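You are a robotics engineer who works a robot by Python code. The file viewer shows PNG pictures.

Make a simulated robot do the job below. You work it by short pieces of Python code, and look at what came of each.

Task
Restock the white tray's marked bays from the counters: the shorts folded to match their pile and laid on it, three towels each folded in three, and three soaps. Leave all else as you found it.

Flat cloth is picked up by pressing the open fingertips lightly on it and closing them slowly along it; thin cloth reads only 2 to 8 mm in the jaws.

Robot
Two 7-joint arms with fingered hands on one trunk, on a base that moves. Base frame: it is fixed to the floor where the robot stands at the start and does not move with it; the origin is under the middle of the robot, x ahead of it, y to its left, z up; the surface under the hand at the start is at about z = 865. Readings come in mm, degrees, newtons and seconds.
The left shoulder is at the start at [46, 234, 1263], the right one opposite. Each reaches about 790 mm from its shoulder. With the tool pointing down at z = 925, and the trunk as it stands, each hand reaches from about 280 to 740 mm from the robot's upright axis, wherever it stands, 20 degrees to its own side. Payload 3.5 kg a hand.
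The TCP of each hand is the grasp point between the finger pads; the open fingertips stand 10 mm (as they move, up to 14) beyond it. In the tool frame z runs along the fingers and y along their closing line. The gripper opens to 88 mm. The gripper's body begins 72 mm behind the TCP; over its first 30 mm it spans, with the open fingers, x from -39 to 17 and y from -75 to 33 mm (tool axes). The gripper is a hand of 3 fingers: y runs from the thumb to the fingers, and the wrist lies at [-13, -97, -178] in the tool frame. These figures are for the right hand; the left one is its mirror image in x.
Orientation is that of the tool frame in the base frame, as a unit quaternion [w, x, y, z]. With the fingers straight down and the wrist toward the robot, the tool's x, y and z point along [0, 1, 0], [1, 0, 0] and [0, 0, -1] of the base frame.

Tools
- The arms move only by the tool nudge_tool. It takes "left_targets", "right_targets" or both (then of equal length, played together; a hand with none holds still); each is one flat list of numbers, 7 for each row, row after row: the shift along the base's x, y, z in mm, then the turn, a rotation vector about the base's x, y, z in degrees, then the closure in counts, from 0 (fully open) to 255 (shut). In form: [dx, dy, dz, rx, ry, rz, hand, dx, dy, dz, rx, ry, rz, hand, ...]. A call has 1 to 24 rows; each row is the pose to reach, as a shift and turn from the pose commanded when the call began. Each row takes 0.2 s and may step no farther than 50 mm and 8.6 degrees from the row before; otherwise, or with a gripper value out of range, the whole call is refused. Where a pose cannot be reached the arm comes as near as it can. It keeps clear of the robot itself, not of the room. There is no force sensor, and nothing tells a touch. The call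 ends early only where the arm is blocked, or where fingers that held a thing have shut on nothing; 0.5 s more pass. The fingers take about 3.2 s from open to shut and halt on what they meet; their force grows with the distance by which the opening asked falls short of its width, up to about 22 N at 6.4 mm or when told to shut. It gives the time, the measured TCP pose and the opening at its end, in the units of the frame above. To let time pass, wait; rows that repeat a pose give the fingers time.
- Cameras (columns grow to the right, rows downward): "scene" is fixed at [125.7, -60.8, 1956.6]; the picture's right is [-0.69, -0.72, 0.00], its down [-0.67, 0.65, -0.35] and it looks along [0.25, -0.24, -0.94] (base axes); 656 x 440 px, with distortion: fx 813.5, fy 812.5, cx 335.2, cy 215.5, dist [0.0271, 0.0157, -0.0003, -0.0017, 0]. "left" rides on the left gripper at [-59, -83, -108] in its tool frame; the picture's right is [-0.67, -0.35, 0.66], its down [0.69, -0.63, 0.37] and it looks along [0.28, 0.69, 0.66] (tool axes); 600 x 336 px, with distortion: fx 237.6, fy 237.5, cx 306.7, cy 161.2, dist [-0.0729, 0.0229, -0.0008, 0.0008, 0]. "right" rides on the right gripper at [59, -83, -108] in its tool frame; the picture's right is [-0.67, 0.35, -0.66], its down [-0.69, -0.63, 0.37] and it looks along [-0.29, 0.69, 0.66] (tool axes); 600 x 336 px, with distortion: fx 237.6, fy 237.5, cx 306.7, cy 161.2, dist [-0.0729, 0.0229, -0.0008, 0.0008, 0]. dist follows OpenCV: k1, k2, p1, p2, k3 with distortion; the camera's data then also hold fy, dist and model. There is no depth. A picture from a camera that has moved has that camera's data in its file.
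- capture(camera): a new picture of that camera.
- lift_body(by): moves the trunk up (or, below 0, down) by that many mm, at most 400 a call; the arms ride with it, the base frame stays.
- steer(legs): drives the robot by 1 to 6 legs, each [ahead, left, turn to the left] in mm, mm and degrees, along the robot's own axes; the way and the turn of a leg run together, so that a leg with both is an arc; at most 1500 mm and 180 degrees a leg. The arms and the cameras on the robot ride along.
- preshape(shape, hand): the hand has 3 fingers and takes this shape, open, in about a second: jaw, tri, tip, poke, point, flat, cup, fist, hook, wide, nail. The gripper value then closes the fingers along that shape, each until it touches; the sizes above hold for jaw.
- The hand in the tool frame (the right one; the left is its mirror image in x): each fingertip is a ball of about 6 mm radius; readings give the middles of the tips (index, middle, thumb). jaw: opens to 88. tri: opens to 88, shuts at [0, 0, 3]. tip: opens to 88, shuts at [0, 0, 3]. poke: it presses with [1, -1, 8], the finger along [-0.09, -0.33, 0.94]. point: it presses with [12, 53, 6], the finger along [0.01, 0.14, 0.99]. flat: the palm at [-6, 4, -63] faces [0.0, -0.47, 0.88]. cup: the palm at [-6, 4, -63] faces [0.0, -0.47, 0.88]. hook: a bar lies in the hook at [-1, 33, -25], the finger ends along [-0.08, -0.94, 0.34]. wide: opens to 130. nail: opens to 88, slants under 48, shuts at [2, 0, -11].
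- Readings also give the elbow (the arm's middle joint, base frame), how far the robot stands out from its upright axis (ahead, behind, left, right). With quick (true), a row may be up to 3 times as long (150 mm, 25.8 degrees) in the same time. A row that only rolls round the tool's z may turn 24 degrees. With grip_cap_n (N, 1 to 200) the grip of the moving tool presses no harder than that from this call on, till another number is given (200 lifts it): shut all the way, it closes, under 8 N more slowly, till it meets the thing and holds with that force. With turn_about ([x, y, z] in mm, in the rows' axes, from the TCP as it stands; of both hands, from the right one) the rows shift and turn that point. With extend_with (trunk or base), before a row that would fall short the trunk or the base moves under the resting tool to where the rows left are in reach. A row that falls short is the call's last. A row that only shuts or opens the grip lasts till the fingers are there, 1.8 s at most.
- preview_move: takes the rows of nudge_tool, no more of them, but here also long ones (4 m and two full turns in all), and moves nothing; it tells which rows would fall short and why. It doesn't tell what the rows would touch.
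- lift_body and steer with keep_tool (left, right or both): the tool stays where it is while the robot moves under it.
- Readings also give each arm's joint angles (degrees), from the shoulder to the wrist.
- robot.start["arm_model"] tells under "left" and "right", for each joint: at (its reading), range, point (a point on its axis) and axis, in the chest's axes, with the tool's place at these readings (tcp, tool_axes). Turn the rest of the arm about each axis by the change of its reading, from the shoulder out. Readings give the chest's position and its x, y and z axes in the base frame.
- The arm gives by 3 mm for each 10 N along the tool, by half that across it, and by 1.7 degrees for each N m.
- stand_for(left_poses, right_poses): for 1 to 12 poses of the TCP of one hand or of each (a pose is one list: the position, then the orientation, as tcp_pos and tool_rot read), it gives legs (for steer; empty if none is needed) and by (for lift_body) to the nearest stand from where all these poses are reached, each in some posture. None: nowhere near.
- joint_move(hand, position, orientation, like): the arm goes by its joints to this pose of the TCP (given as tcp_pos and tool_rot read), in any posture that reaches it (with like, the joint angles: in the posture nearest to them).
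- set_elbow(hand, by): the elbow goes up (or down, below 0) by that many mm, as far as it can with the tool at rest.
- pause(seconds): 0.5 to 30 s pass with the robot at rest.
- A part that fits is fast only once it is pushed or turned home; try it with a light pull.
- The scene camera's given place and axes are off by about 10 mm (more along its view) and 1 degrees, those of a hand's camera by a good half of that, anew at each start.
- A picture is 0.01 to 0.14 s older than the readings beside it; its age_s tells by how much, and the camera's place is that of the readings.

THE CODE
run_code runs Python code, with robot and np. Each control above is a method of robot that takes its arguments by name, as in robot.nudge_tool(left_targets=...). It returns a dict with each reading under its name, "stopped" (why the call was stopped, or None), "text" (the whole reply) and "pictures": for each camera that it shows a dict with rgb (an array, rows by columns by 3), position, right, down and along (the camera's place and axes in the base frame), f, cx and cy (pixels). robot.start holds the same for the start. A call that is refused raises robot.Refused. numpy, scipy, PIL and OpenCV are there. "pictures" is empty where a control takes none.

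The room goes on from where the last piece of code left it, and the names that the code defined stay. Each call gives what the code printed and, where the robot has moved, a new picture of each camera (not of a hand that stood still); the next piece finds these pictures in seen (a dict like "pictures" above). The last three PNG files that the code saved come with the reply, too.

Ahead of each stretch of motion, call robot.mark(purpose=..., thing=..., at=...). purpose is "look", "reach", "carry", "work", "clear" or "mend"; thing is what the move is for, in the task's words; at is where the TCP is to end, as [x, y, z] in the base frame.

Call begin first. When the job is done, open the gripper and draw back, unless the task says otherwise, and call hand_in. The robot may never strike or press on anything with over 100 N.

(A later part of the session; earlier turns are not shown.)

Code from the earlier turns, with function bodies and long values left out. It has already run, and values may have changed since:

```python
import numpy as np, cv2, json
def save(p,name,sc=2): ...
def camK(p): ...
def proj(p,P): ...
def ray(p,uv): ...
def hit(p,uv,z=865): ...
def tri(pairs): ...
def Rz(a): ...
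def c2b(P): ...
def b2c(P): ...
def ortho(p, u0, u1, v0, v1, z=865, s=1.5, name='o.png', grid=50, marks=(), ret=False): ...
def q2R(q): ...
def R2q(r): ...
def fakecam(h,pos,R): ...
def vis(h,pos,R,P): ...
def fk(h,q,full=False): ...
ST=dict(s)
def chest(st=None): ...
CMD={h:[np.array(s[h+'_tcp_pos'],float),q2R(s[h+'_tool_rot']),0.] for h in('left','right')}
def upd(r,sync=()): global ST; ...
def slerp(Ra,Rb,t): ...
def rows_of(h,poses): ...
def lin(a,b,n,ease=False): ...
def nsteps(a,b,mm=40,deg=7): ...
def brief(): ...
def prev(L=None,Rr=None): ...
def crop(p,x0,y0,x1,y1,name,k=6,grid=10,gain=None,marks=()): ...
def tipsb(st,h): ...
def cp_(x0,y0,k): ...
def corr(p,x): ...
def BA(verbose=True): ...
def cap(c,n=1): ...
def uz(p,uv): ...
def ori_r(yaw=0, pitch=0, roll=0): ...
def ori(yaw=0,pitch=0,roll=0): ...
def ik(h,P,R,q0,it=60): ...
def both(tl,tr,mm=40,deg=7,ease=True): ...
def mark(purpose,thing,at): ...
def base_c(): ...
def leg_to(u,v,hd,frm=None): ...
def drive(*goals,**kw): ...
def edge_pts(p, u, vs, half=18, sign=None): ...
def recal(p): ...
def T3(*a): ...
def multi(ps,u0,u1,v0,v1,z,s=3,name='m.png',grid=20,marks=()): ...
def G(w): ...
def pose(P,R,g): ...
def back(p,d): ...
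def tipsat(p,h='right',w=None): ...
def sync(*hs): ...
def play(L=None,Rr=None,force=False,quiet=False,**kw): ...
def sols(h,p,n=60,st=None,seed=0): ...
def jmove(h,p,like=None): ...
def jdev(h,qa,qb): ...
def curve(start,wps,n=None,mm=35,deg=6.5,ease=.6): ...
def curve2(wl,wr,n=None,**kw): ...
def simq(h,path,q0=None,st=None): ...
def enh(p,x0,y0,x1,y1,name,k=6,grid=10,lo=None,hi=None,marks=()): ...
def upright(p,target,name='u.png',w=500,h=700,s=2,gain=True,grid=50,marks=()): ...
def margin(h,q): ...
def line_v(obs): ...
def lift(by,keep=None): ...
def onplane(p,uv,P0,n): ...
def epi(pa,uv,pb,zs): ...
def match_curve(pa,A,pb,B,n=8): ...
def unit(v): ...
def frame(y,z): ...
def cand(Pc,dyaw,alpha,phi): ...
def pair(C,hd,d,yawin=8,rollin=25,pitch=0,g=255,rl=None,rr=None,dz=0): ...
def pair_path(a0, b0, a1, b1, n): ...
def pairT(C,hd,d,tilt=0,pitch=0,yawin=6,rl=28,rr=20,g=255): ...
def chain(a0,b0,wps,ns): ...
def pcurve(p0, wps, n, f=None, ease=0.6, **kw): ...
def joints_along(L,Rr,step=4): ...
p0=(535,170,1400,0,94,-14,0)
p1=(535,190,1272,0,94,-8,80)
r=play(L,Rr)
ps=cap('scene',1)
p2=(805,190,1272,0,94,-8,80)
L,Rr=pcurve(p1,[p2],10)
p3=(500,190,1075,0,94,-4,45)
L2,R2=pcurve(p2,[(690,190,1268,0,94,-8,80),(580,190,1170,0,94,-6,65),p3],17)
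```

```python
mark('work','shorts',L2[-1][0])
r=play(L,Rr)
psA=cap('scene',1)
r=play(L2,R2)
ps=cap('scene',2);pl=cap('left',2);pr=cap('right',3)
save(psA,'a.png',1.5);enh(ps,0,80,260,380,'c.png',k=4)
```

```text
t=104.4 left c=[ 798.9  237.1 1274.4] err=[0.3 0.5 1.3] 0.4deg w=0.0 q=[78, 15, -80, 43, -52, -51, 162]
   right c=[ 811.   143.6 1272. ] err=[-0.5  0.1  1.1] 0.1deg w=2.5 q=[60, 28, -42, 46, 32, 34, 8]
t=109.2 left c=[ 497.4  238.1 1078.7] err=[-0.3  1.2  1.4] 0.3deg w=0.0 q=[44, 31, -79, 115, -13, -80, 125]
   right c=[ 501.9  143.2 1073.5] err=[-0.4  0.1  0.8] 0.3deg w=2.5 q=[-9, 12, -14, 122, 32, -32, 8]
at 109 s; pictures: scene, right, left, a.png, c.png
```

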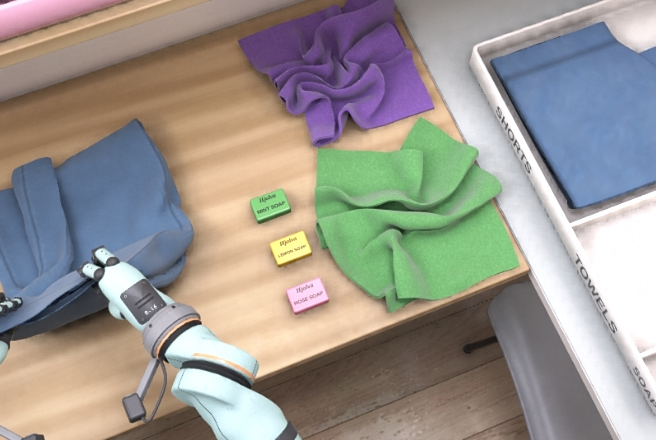

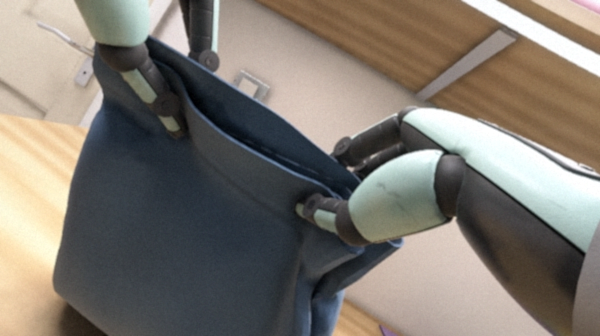

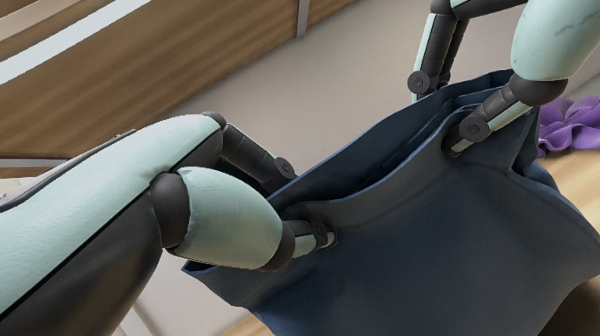

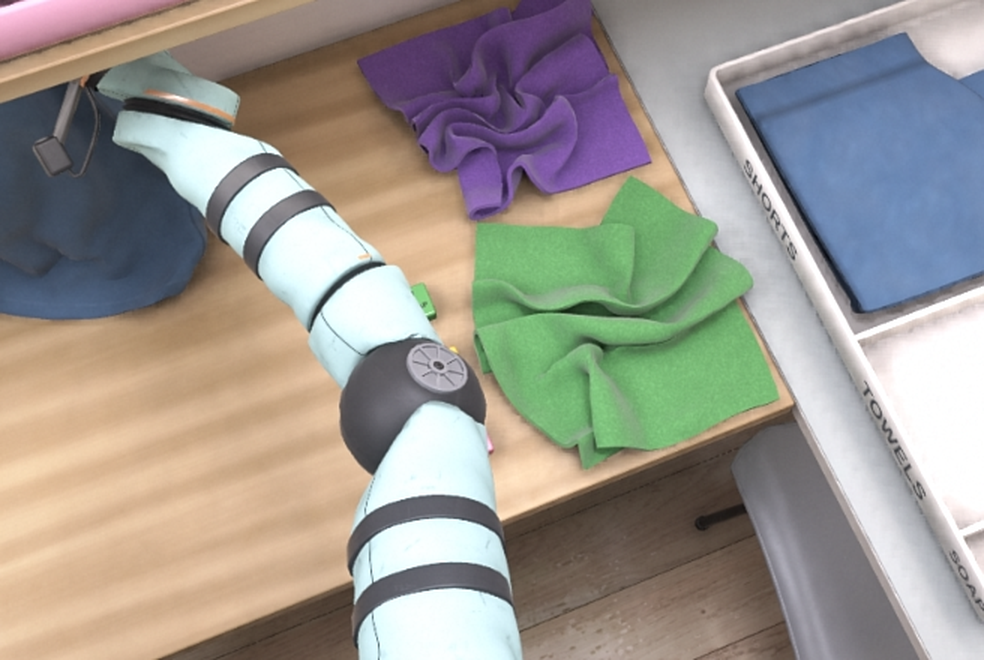

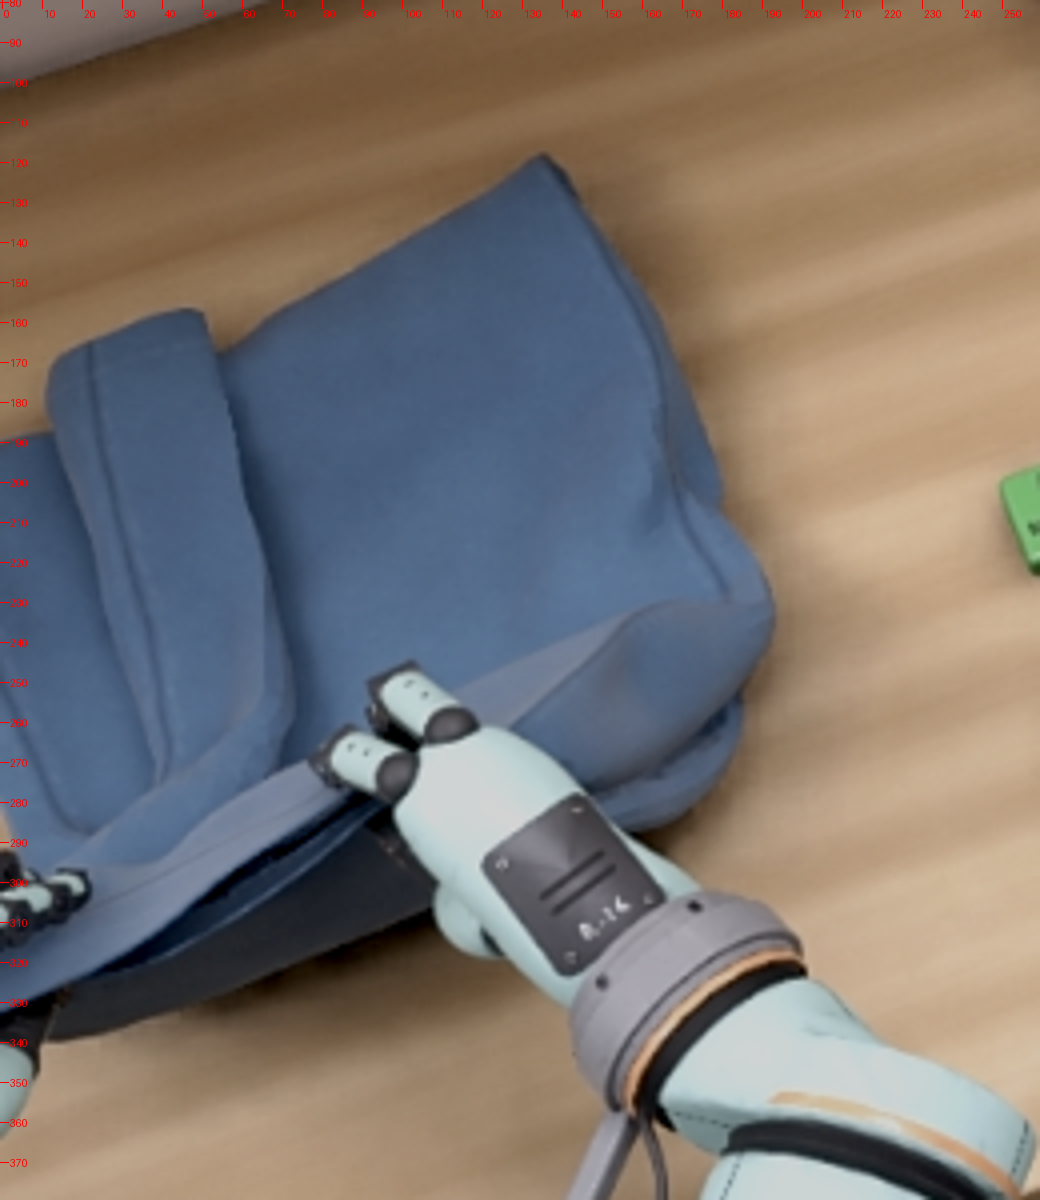

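```python
ortho(ps,400,900,-60,400,z=880,s=2.4,name='o.png')
```

```text
at 109 s; pictures: o.png
```

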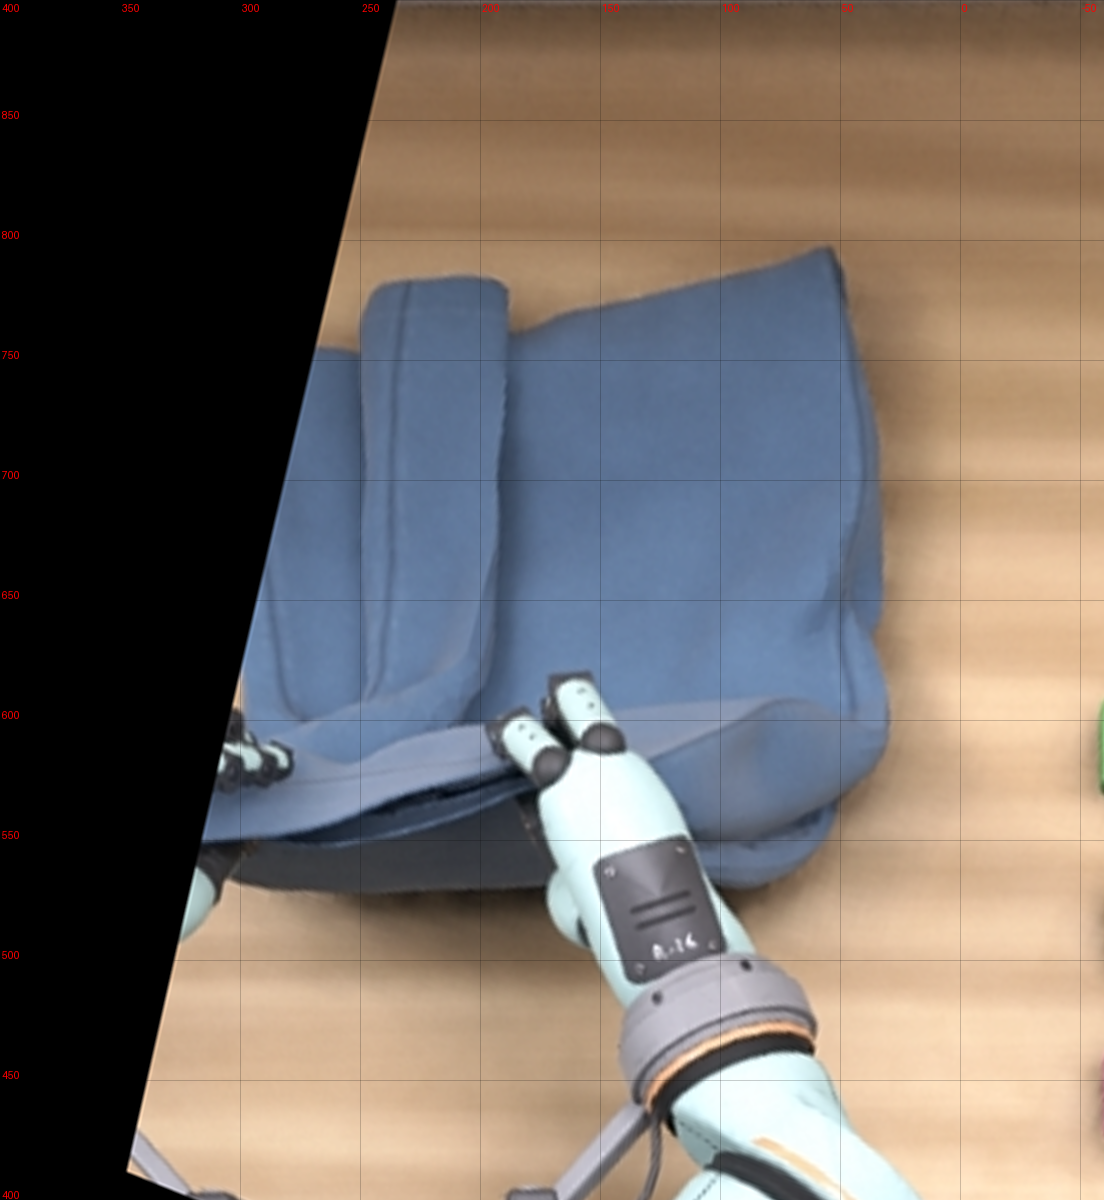

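```python
mark('work','shorts',c2b([350,180,890]))
drive((-70,190,0),keep_tool='both')
lift(-100,'both')
def pstate():
    a,b=CMD['left'],CMD['right'];return b2c((a[0]+b[0])/2),np.linalg.norm(a[0]-b[0])
print(pstate())
C,d=pstate()
p3=(*C,0,94,-4,45);p4=(352,175,889,0,94,0,42)
L,Rr=pcurve(p3,[(405,180,975,0,94,-2,43),p4],12)
print(prev(L,Rr));joints_along(L,Rr,4)
```

```text
drive [[-142.0, -82.0, -0.0]] -> [-71.6 188.8   0.2] None
t=113.5 left c=[ 497.1  237.6 1079.1] err=[0. 0. 0.] 0.0deg w=0.0 q=[55, 42, -78, 95, -20, -51, 134]
   right c=[ 501.6  142.9 1073.7] err=[0. 0. 0.] 0.0deg w=2.5 q=[17, -1, -11, 91, 24, -28, 7]
lift None [-319.0, 136.0] [ -84.2  189.1 1245. ] 3.0
t=115.7 left c=[ 496.8  238.3 1080.3] err=[0. 0. 0.] 0.0deg w=0.0 q=[66, 51, -75, 110, 1, -58, 125]
   right c=[ 501.   143.5 1075. ] err=[0. 0. 0.] 0.0deg w=2.5 q=[24, -6, -6, 107, 25, -52, 16]
(array([ 498.9,  190.9, 1077.7]), np.float64(95.04993424511143))
every row is in reach
l 3 [ 57  49 -76 115  -6 -64 128] 0 tcp [ 447.  232. 1030.] elb [ 196.  599. 1144.] wr [ 278.  331. 1082.]
l 7 [ 46  45 -81 115 -21 -67 134] 0 tcp [386. 225. 950.] elb [ 164.  596. 1090.] wr [ 219.  327. 1006.]
l 11 [ 39  41 -85 109 -34 -66 141] 0 tcp [352. 222. 889.] elb [ 139.  586. 1055.] wr [186. 325. 945.]
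r 3 [ 12  -5 -11 113  23 -47  13] 0 tcp [ 451.  138. 1027.] elb [ 28. -15. 953.] wr [ 278.   47. 1081.]
r 7 [ -4  -3 -17 115  18 -33   7] 0 tcp [388. 131. 948.] elb [-55. -26. 943.] wr [ 216.   43. 1011.]
r 11 [-12  -1 -21 110  13 -20   2] 0 tcp [352. 128. 889.] elb [-98. -34. 947.] wr [177.  48. 952.]
at 116 s; pictures: scene
```

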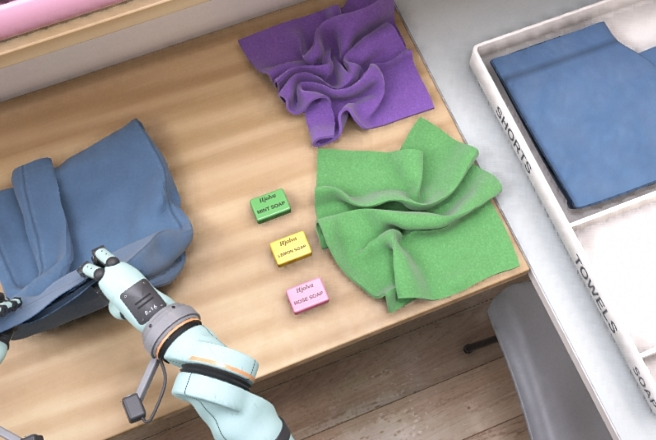

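```python
p4=(350,175,886,0,94,0,62)
L,Rr=pcurve(p3,[(405,180,975,0,94,-2,50),p4],12)
print(prev(L,Rr));joints_along(L,Rr,6)
r=play(L,Rr)
ps=cap('scene',2);pl=cap('left',2);pr=cap('right',3)
ortho(ps,280,900,-60,400,z=880,s=2,name='o.png')
```

```text
every row is in reach
l 5 [ 49  46 -79 114 -23 -67 133] 0 tcp [414. 228. 990.] elb [ 174.  597. 1104.] wr [ 243.  329. 1025.]
l 11 [ 34  36 -87  96 -59 -75 154] 0 tcp [350. 222. 886.] elb [ 119.  569. 1026.] wr [176. 328. 879.]
r 5 [  1  -2 -16 113  18 -30   6] 0 tcp [417. 134. 987.] elb [-29. -31. 943.] wr [ 238.   43. 1022.]
r 11 [-11   5 -25  97   4  18 -10] 0 tcp [350. 128. 886.] elb [-95. -64. 946.] wr [163.  43. 881.]
t=118.6 left c=[349.4 221.8 884.9] err=[-0.6 -0.2 -1.1] 0.2deg w=0.0 q=[34, 36, -87, 97, -60, -75, 154]
   right c=[350.3 127.7 884.5] err=[ 0.3 -0.3 -1.5] 0.3deg w=2.5 q=[-13, 0, -22, 98, -15, 18, 6]
at 119 s; pictures: scene, right, left, o.png
```

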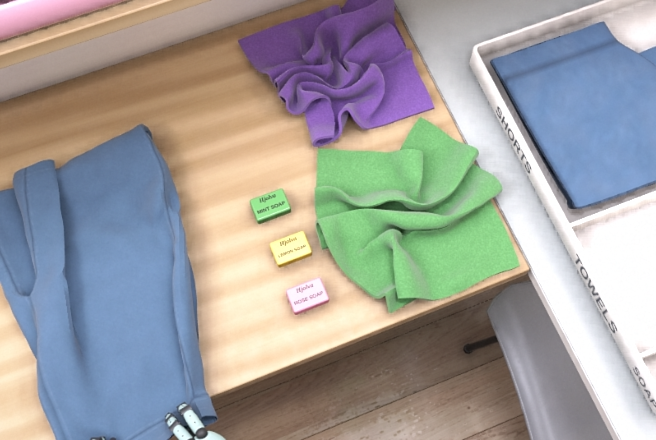

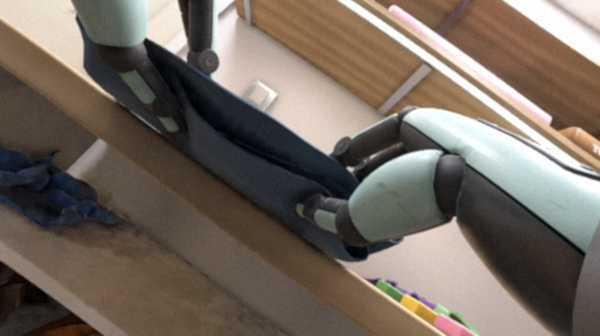

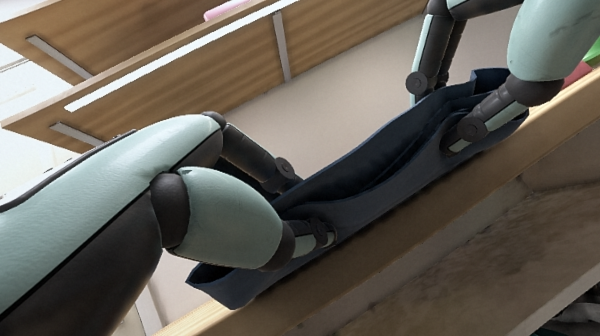

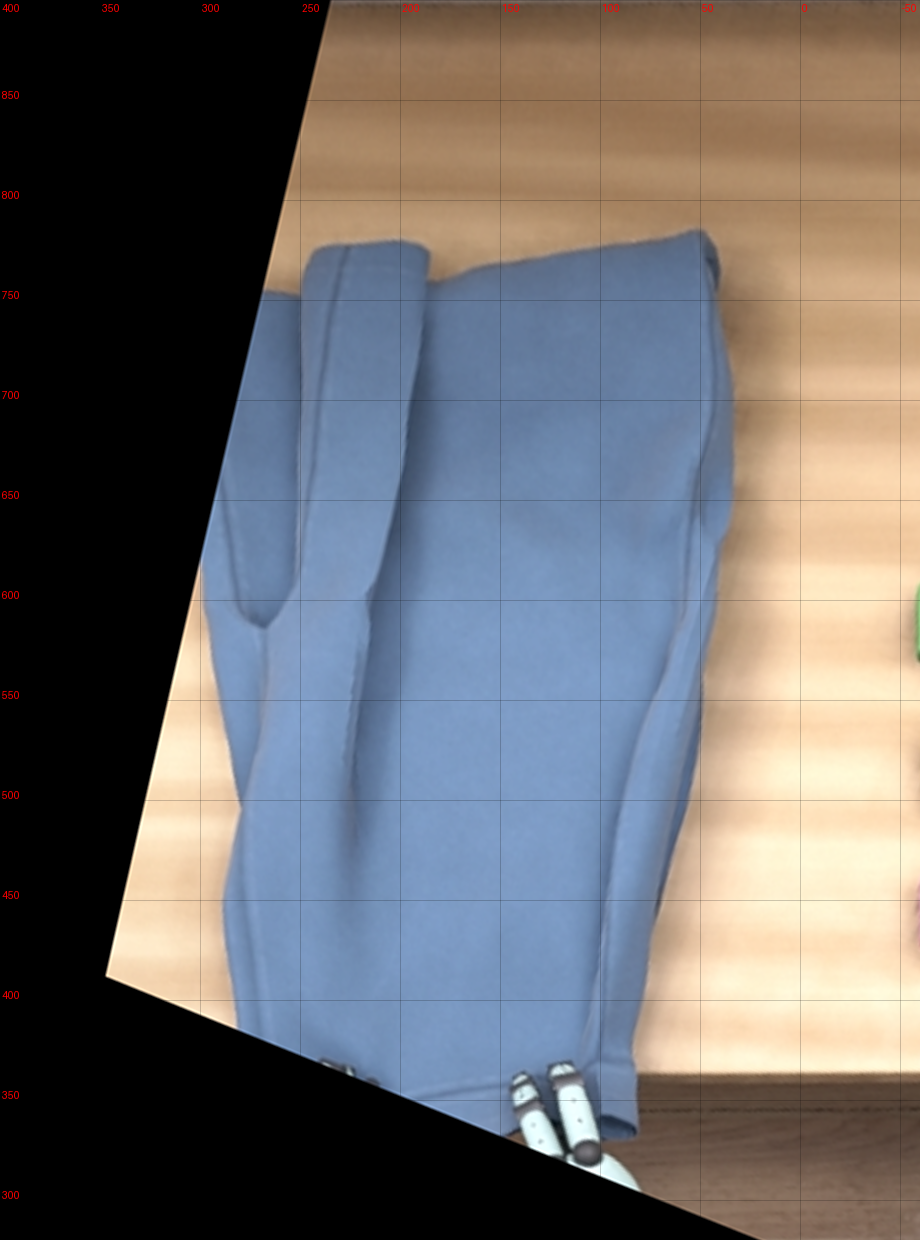

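```python
a,b=CMD['left'],CMD['right']
g=G(40)
mark('clear','shorts',c2b([290,222,880]))
def sh(p,d,g=None,R=None): return (p[0]+c2b(d),p[1] if R is None else R,p[2] if g is None else g)
play([sh(a,[0,0,0],g)],[sh(b,[0,0,0],g)],quiet=True)
tl=pose([400,380,1080],ori(-35,5,-5),G(45));tr=pose([390,-20,1100],ori(20,5,10),G(45))
L,Rr=curve2([sh(a,[-45,8,-6],g),pose([292,265,930],ori(-20,50,-20),g),pose([330,330,1030],ori(-30,20,-10),g),tl],[sh(b,[-45,-8,-6],g),pose([292,85,930],ori(15,50,18),g),pose([330,20,1040],ori(20,20,12),g),tr],n=17)
print(prev(L,Rr));joints_along(L,Rr,4)
for R_ in(ori(-90,0,0),ori(-70,0,25),ori(-60,10,20)):
    r=robot.stand_for(left_poses=[[*map(float,c2b([745,195,880])),*R2q(R_)],[*map(float,c2b([745,320,880])),*R2q(R_)]]);print(r['text'].replace('\n',' '))
```

```text
every row is in reach
l 3 [ 29  41 -87 107 -57 -78 151] 0 tcp [300. 243. 889.] elb [  91.  595. 1026.] wr [128. 341. 896.]
l 7 [ 35  59 -82 135 -25 -71 133] 0 tcp [293. 283. 961.] elb [  99.  660. 1102.] wr [ 127.  384. 1025.]
l 11 [ 68  79 -87 139  19 -44 107] 0 tcp [ 328.  328. 1027.] elb [ 127.  686. 1261.] wr [ 211.  433. 1153.]
l 15 [ 107   79 -115  121   76  -25   53] 0 tcp [ 389.  373. 1074.] elb [ 138.  655. 1367.] wr [ 308.  464. 1235.]
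l 16 [ 111   77 -119  117   89  -24   41] 0 tcp [ 400.  380. 1080.] elb [ 144.  646. 1378.] wr [ 324.  467. 1244.]
r 3 [-23   4 -24 107 -13  15   9] 0 tcp [296. 113. 886.] elb [-159.  -55.  961.] wr [106.  32. 893.]
r 7 [-19  14 -21 132  10 -32  30] 0 tcp [299.  70. 957.] elb [-141. -111.  961.] wr [ 124.  -12. 1016.]
r 11 [  8  33  -8 140  58 -87  52] 0 tcp [ 328.   23. 1036.] elb [  11. -209.  992.] wr [ 196.  -67. 1161.]
r 15 [  31   46   -7  124   88 -105   62] 0 tcp [ 380.  -15. 1092.] elb [ 116. -248. 1076.] wr [ 286.  -94. 1250.]
r 16 [  34   48   -8  121   92 -106   62] 0 tcp [ 390.  -20. 1100.] elb [ 126. -252. 1091.] wr [ 299.  -98. 1261.]
legs: [[300.0, -75.0, 0.0]] by: -100.0
legs: [[225.0, 0.0, 0.0]] by: -100.0
legs: [[150.0, -75.0, 0.0]] by: -200.0
at 121 s; pictures: scene, right, left
```

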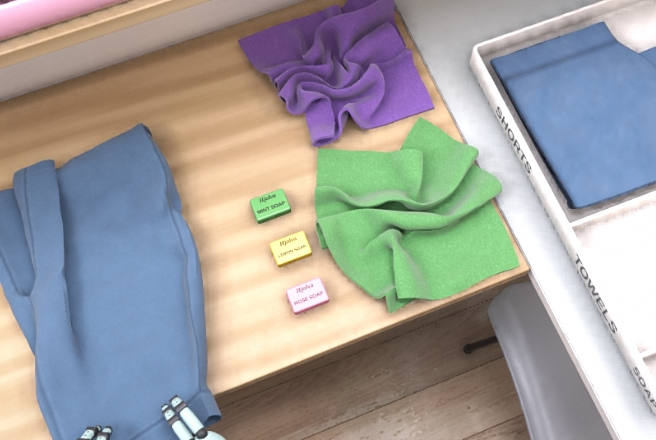

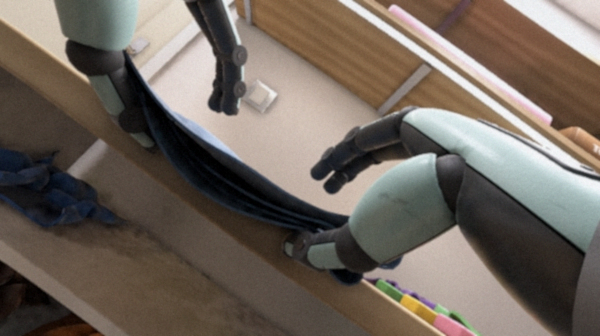

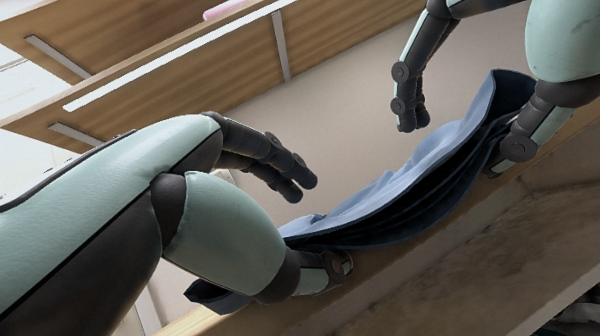

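```python
a,b=CMD['left'],CMD['right']
tl=pose([410,340,1050],ori(-50,5,5),G(45));tr=pose([370,-60,1080],ori(20,5,10),G(45))
L,Rr=curve2([sh(a,[-50,5,-6],g),pose([288,262,935],ori(-20,45,-20),g),pose([335,305,1010],ori(-35,18,-8),g),tl],[sh(b,[-50,-5,-6],g),pose([288,85,935],ori(15,45,18),g),pose([335,10,1030],ori(20,18,12),g),tr],n=17)
r=play(L,Rr)
mark('reach','shorts',c2b([745,195,885]))
drive((110,150,0))
ps=cap('scene',2);pl=cap('left',4);pr=cap('right',4)
save(pl,'a.png',2.5);save(pr,'b.png',2.5)
ortho(pl,300,900,-20,420,z=880,s=2,name='o.png')
```

```text
t=125.3 left c=[ 411.   337.6 1049.7] err=[ 1.  -2.4 -0.3] 0.2deg w=43.8 q=[119, 62, -133, 114, 61, -10, 53]
   right c=[ 370.8  -60.8 1078.7] err=[ 0.8 -0.8 -1.3] 0.3deg w=44.2 q=[25, 52, -2, 124, 93, -101, 56]
drive [[181.0, -39.0, -0.0]] -> [115.4 151.7   0. ] None
t=126.7 left c=[ 601.   296.4 1048.3] err=[0. 0. 0.] 0.0deg w=43.8 q=[119, 63, -132, 115, 61, -10, 54]
   right c=[ 559.7 -102.4 1076.2] err=[0. 0. 0.] 0.0deg w=44.2 q=[24, 52, -1, 125, 93, -101, 56]
at 127 s; pictures: scene, right, left, a.png, b.png, o.png
```

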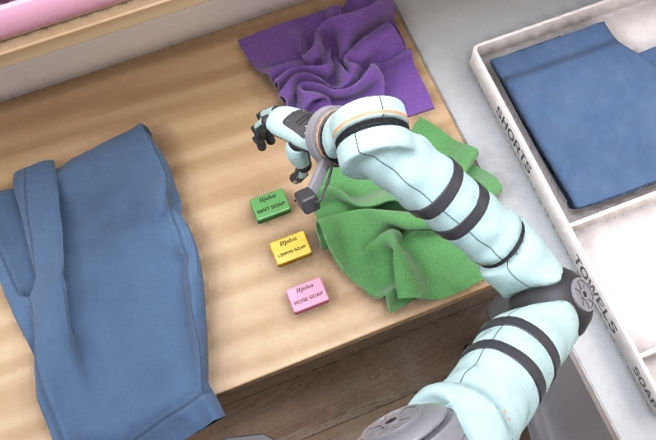

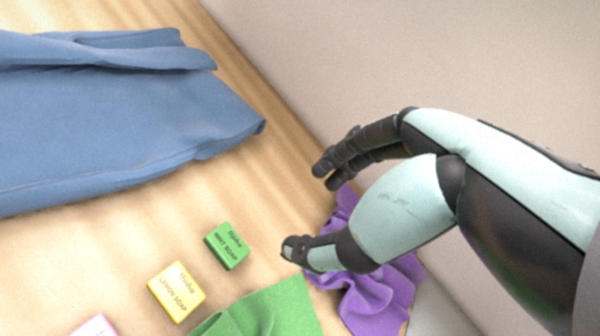

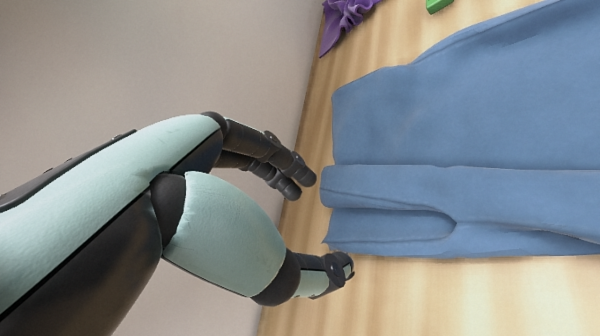

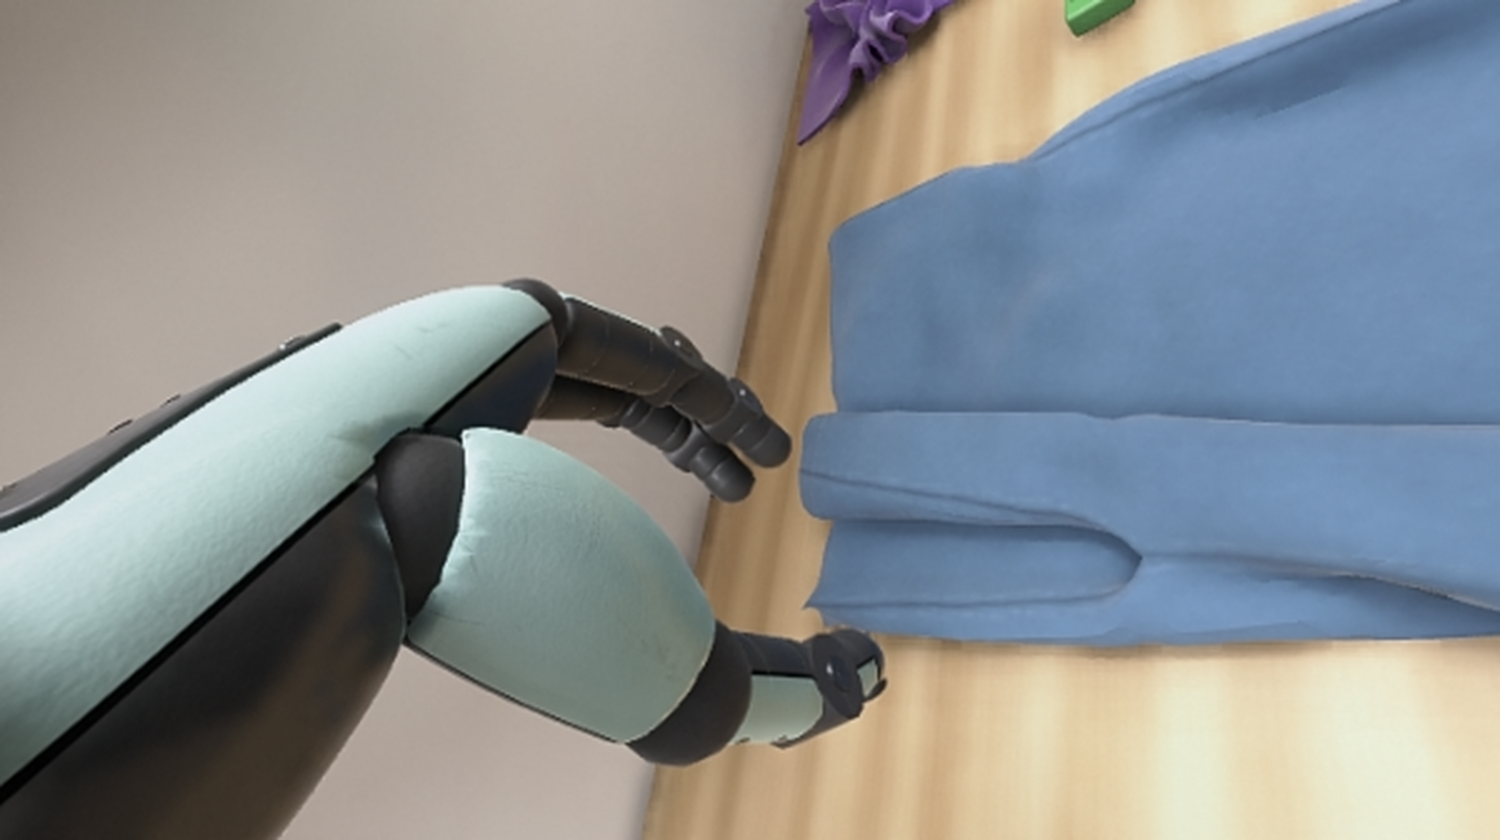

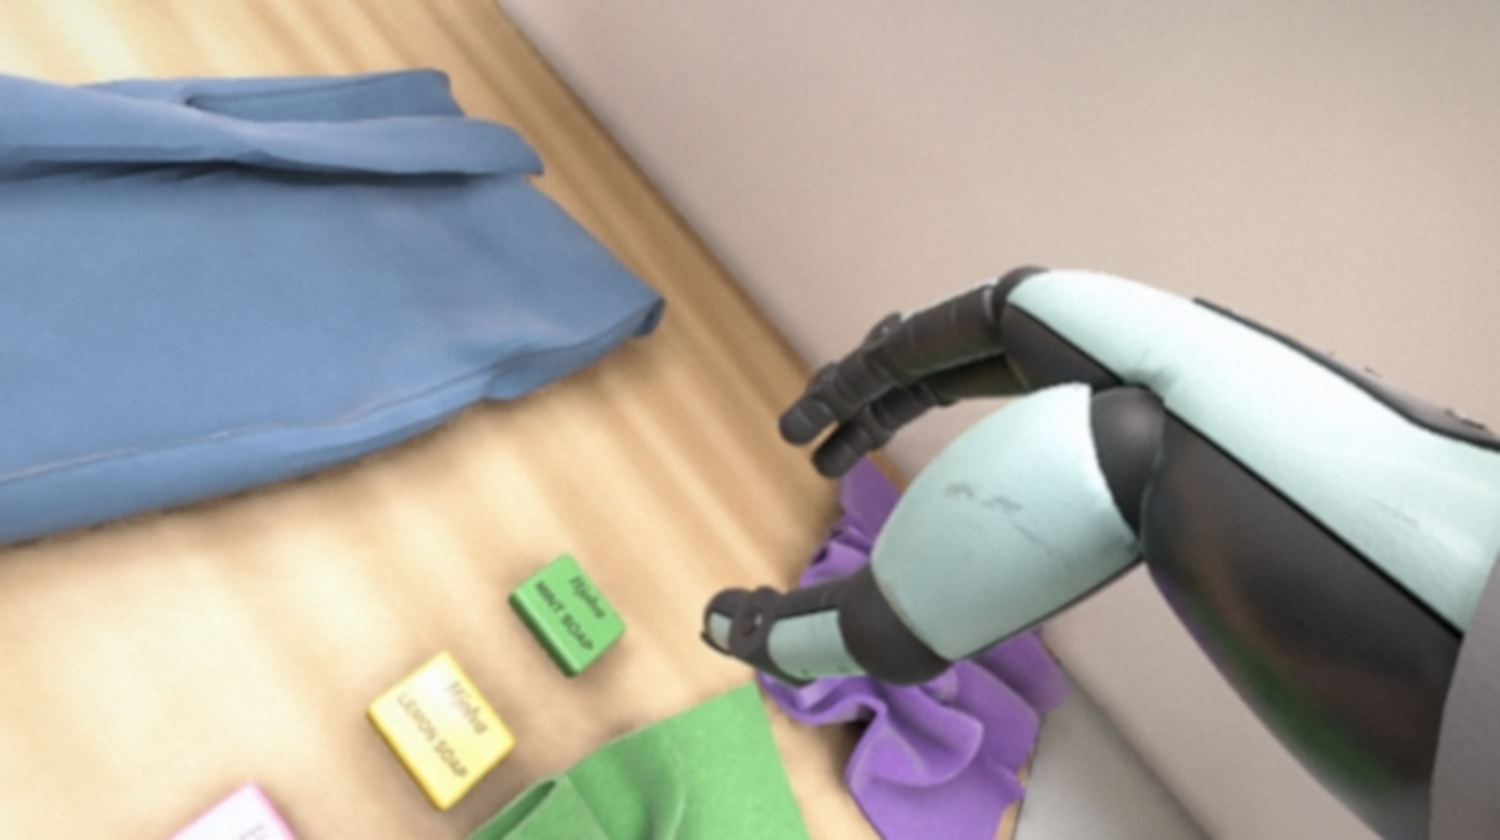

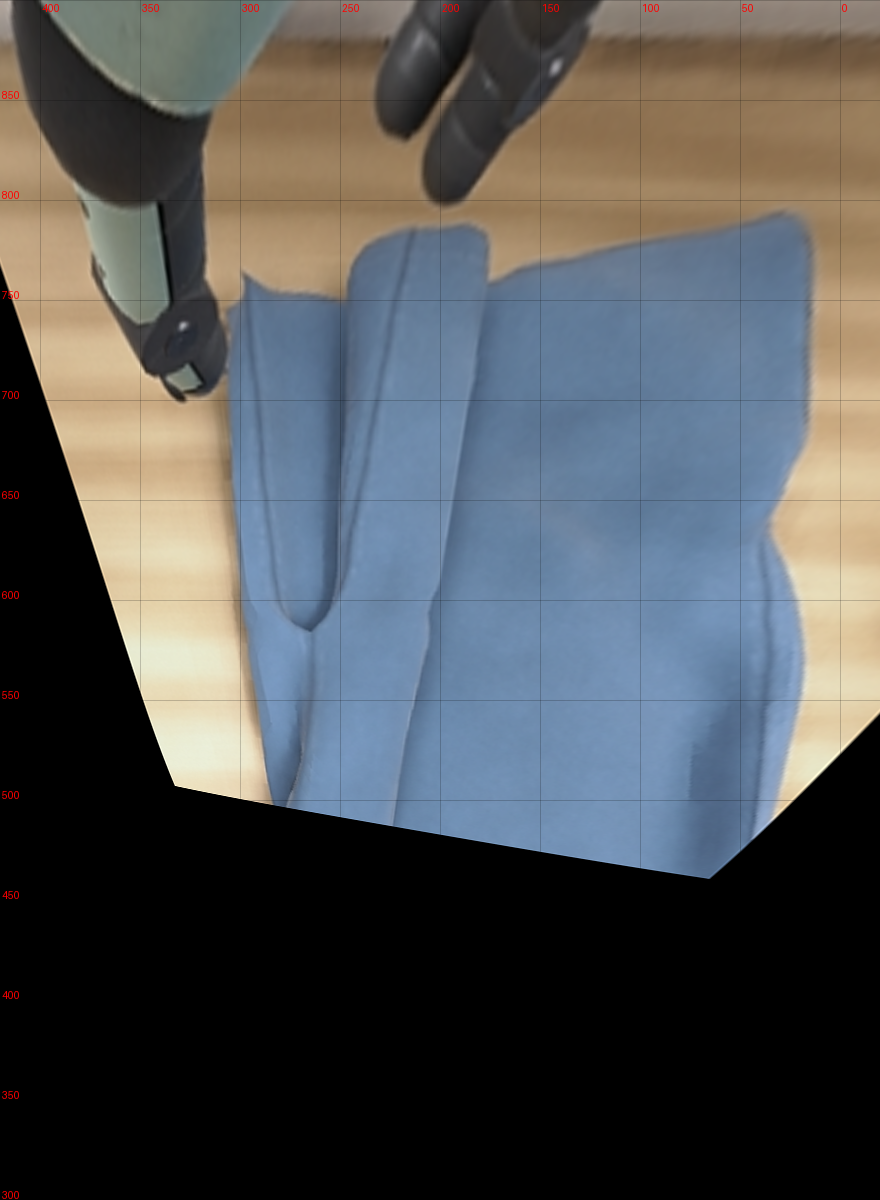

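```python
enh(pl,305,60,480,270,'a.png',k=6);enh(pr,60,15,280,175,'b.png',k=6);enh(ps,0,110,170,310,'c.png',k=6)
```

```text
at 127 s; pictures: a.png, b.png, c.png
```

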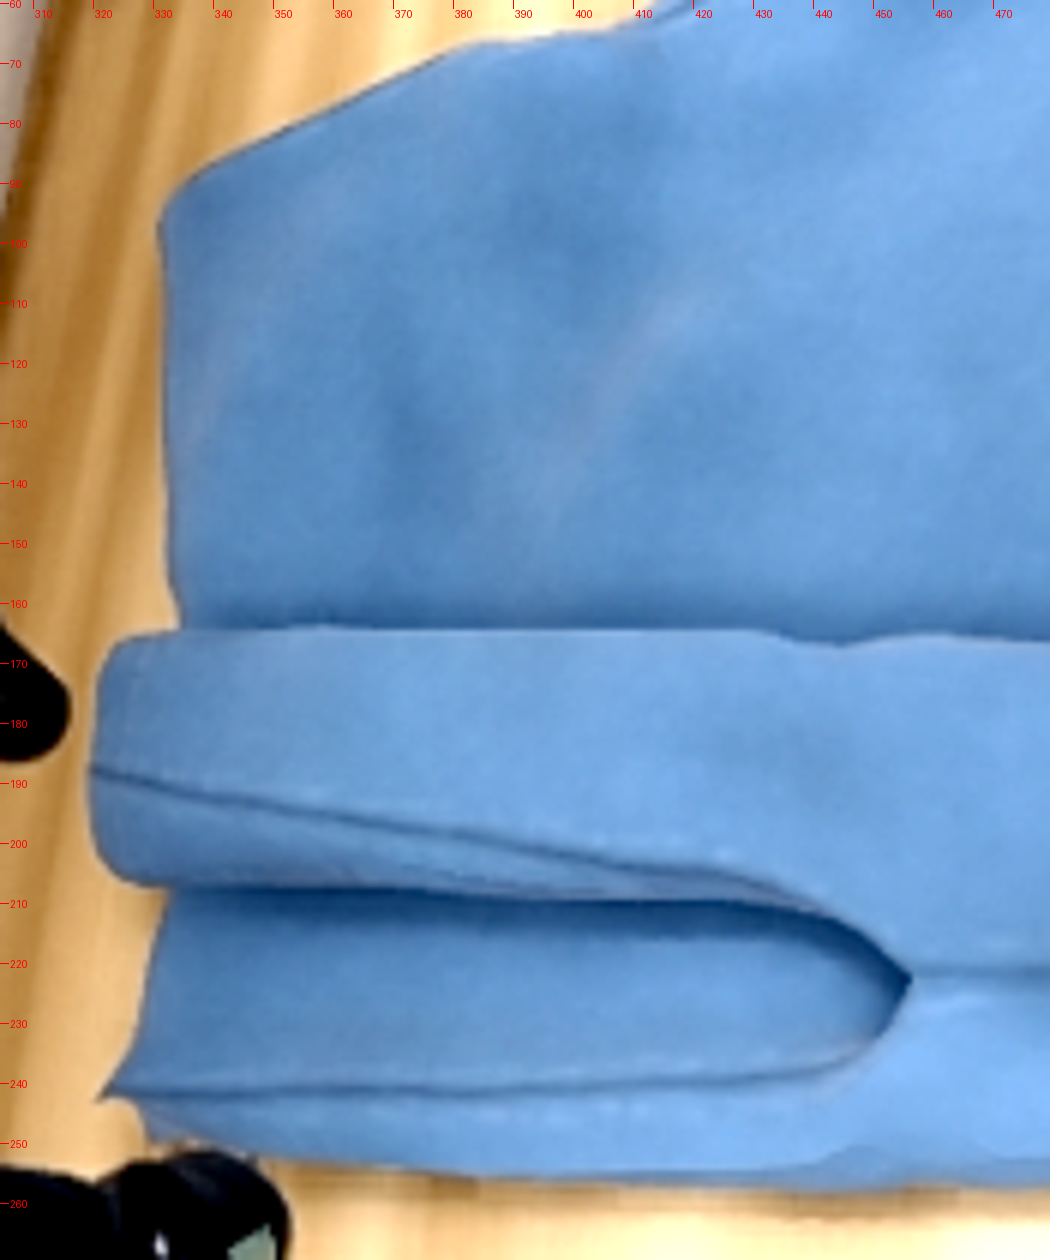

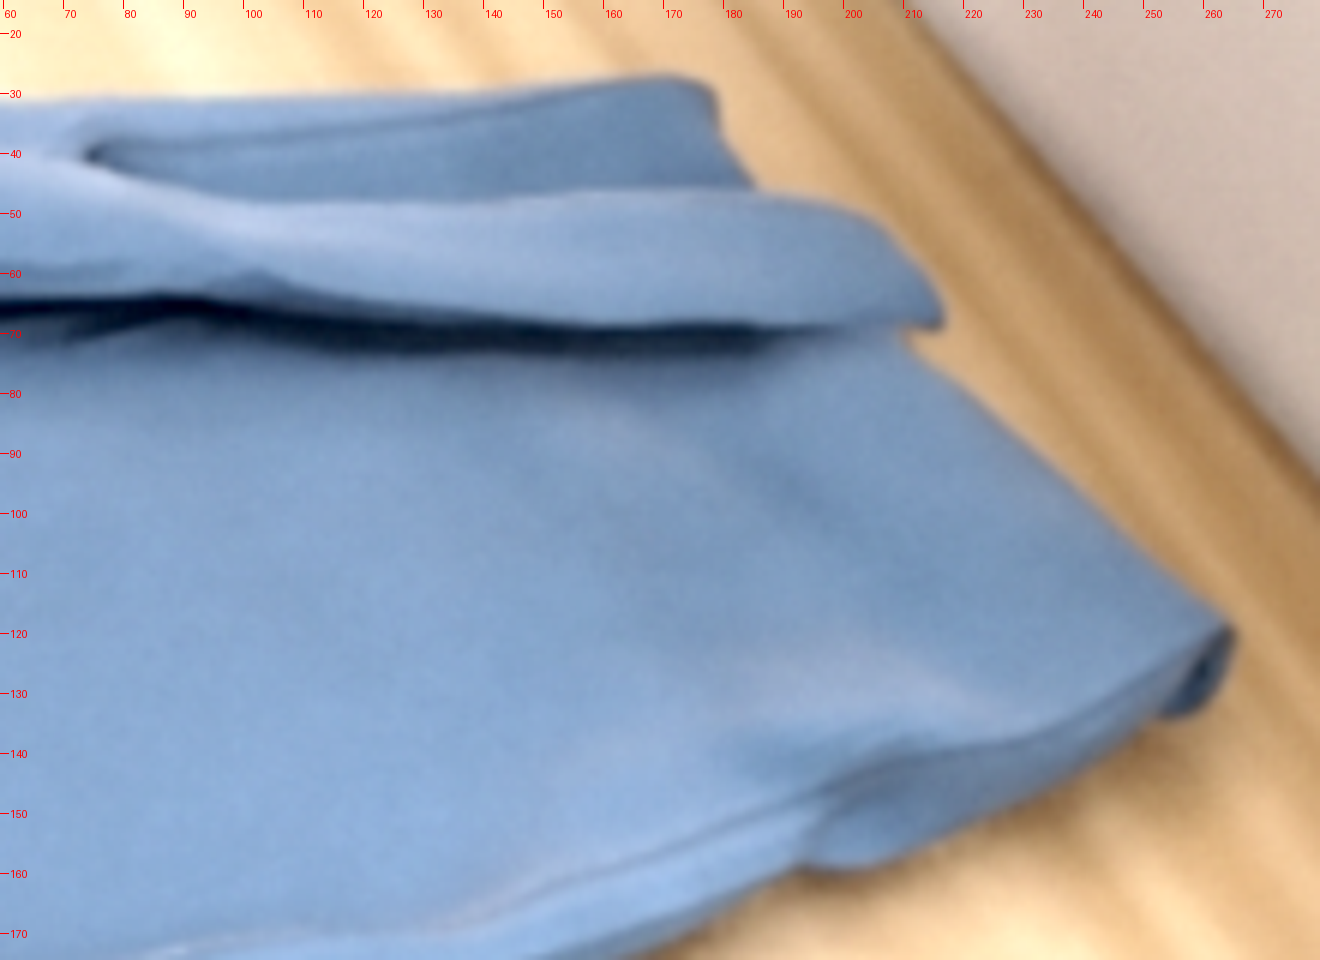

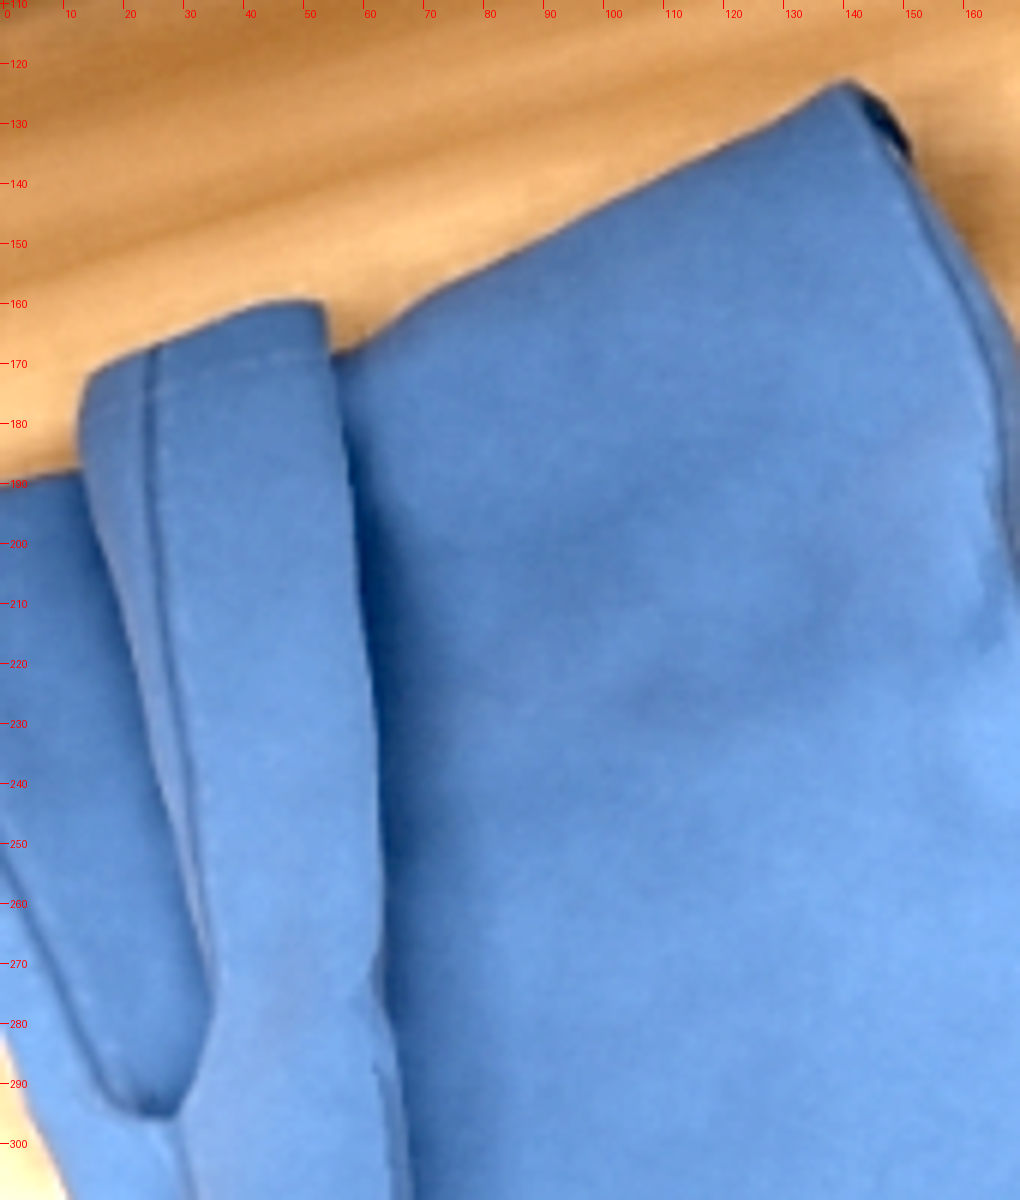

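```python
print('inseam hem',T3((ps,(25,167)),(pl,(319.5,187.5))))
print('crotch',T3((ps,(27,296)),(pl,(456,223)),(pr,(74,40.5))))
print('flap corner',T3((ps,(52.5,160.5)),(pl,(324,167)),(pr,(216,67))))
print('notch',T3((ps,(61,167)),(pl,(334,163)),(pr,(210,71))))
print('outer corner',T3((ps,(141,123)),(pl,(331,95)),(pr,(264,118))))
print('flap kink',T3((ps,(61,272)),(pl,(443,167)),(pr,(103,61))))
print('purple corner',T3((ps,(238.4,40.8)),(pl,(319.5,58))))
for Pc,R_ in (([745,215,890],ori(-75,0,25)),([745,215,890],ori(-65,10,30)),([745,215,890],ori(-80,0,35))):
    g=pose(Pc,R_,G(45));L=curve(CMD['left'],[back(g,50),g,sh(g,[0,100,20])])
    print(prev(L=L)[:250],simq('left',L)[-1])
```

```text
inseam hem (array([765.4, 220.9, 899.6]), array([1.2, 1.2]))
crotch (array([583. , 267.1, 887.4]), array([1.1, 1. , 1.1]))
flap corner (array([764.4, 184.9, 896.3]), array([1.5, 0.9, 0.8]))
notch (array([749.6, 178.5, 892.7]), array([3.7, 1.8, 2.5]))
outer corner (array([770.4,  48.8, 902.9]), array([2. , 1.3, 1.5]))
flap kink (array([592. , 213.3, 899.6]), array([1.9, 3.4, 1.9]))
purple corner (array([ 877.7, -136. ,  864.9]), array([0.9, 0.9]))
every row is in reach (array([  96.,   36., -137.,   66.,   41.,   18.,   32.]), 0, array([ 462.,  455., 1277.]))
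every row is in reach (array([  78.,   48., -104.,   74.,   15.,    0.,   43.]), 0, array([ 432.,  527., 1219.]))
every row is in reach (array([  85.,   45., -116.,   72.,   20.,    5.,   32.]), 0, array([ 445.,  505., 1245.]))
at 127 s; pictures: scene
```

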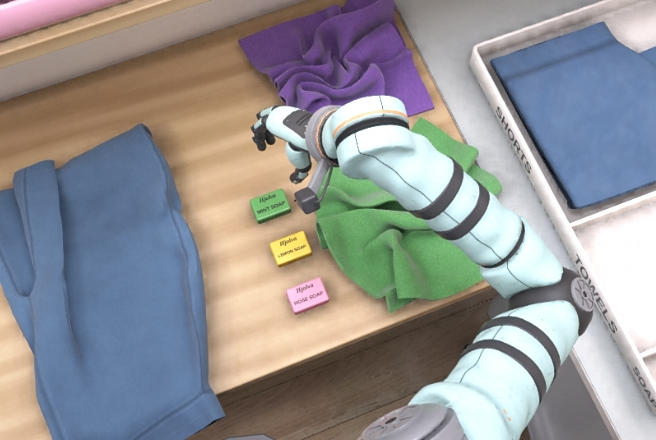

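```python
R_=ori(-78,0,22)
gF=pose([738,233,894],R_,G(40))
L=curve(CMD['left'],[back(gF,45),gF],mm=28)
L+=[(gF[0],R_,255),(gF[0],R_,255)]
L2=curve(L[-1],[pose([741,255,915],R_,255),pose([746,294,900],R_,255)],n=8)
print(prev(L=L+L2));joints_along(L+L2,None,4)
mark('reach','shorts',gF[0])
r=play(L=L)
pl=cap('left',1);enh(pl,200,80,480,300,'a.png',k=4)
mark('work','shorts',L2[-1][0])
r=play(L=L2)
ps=cap('scene',2);pl=cap('left',2);pr=cap('right',3)
enh(pl,200,20,600,320,'b.png',k=3.0 and 3);enh(pr,40,0,300,200,'c.png',k=5)
```

```text
every row is in reach
l 3 [ 113   41 -135   91   55    3   45] 0 tcp [677. 243. 996.] elb [ 443.  452. 1370.] wr [ 606.  327. 1169.]
l 7 [  99   25 -140   64   45   18   38] 0 tcp [733. 231. 908.] elb [ 471.  396. 1277.] wr [ 658.  314. 1075.]
l 11 [  98   24 -141   61   44   20   38] 0 tcp [739. 237. 900.] elb [ 471.  393. 1270.] wr [ 664.  317. 1071.]
l 15 [  99   28 -143   62   42   24   37] 0 tcp [743. 270. 913.] elb [ 469.  412. 1281.] wr [ 670.  353. 1083.]
l 18 [  96   29 -143   59   40   27   35] 0 tcp [746. 294. 900.] elb [ 469.  422. 1266.] wr [ 673.  374. 1069.]
t=131.9 left c=[733.9 234.9 894.7] err=[-4.1  1.9  0.7] 0.3deg w=0.0 q=[95, 26, -136, 59, 33, 18, 45]
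   right c=[ 555.8 -101.4 1078.1] err=[-3.9  1.   1.9] 0.2deg w=44.2 q=[24, 52, -2, 124, 93, -101, 55]
t=134.1 left c=[741.1 296.4 900.9] err=[-4.9  2.4  0.9] 0.4deg w=0.0 q=[93, 33, -135, 59, 25, 24, 45]
   right c=[ 555.7 -101.3 1078.2] err=[-4.   1.1  2. ] 0.2deg w=44.2 q=[24, 52, -1, 124, 93, -101, 56]
at 134 s; pictures: scene, right, left, a.png, b.png, c.png
```

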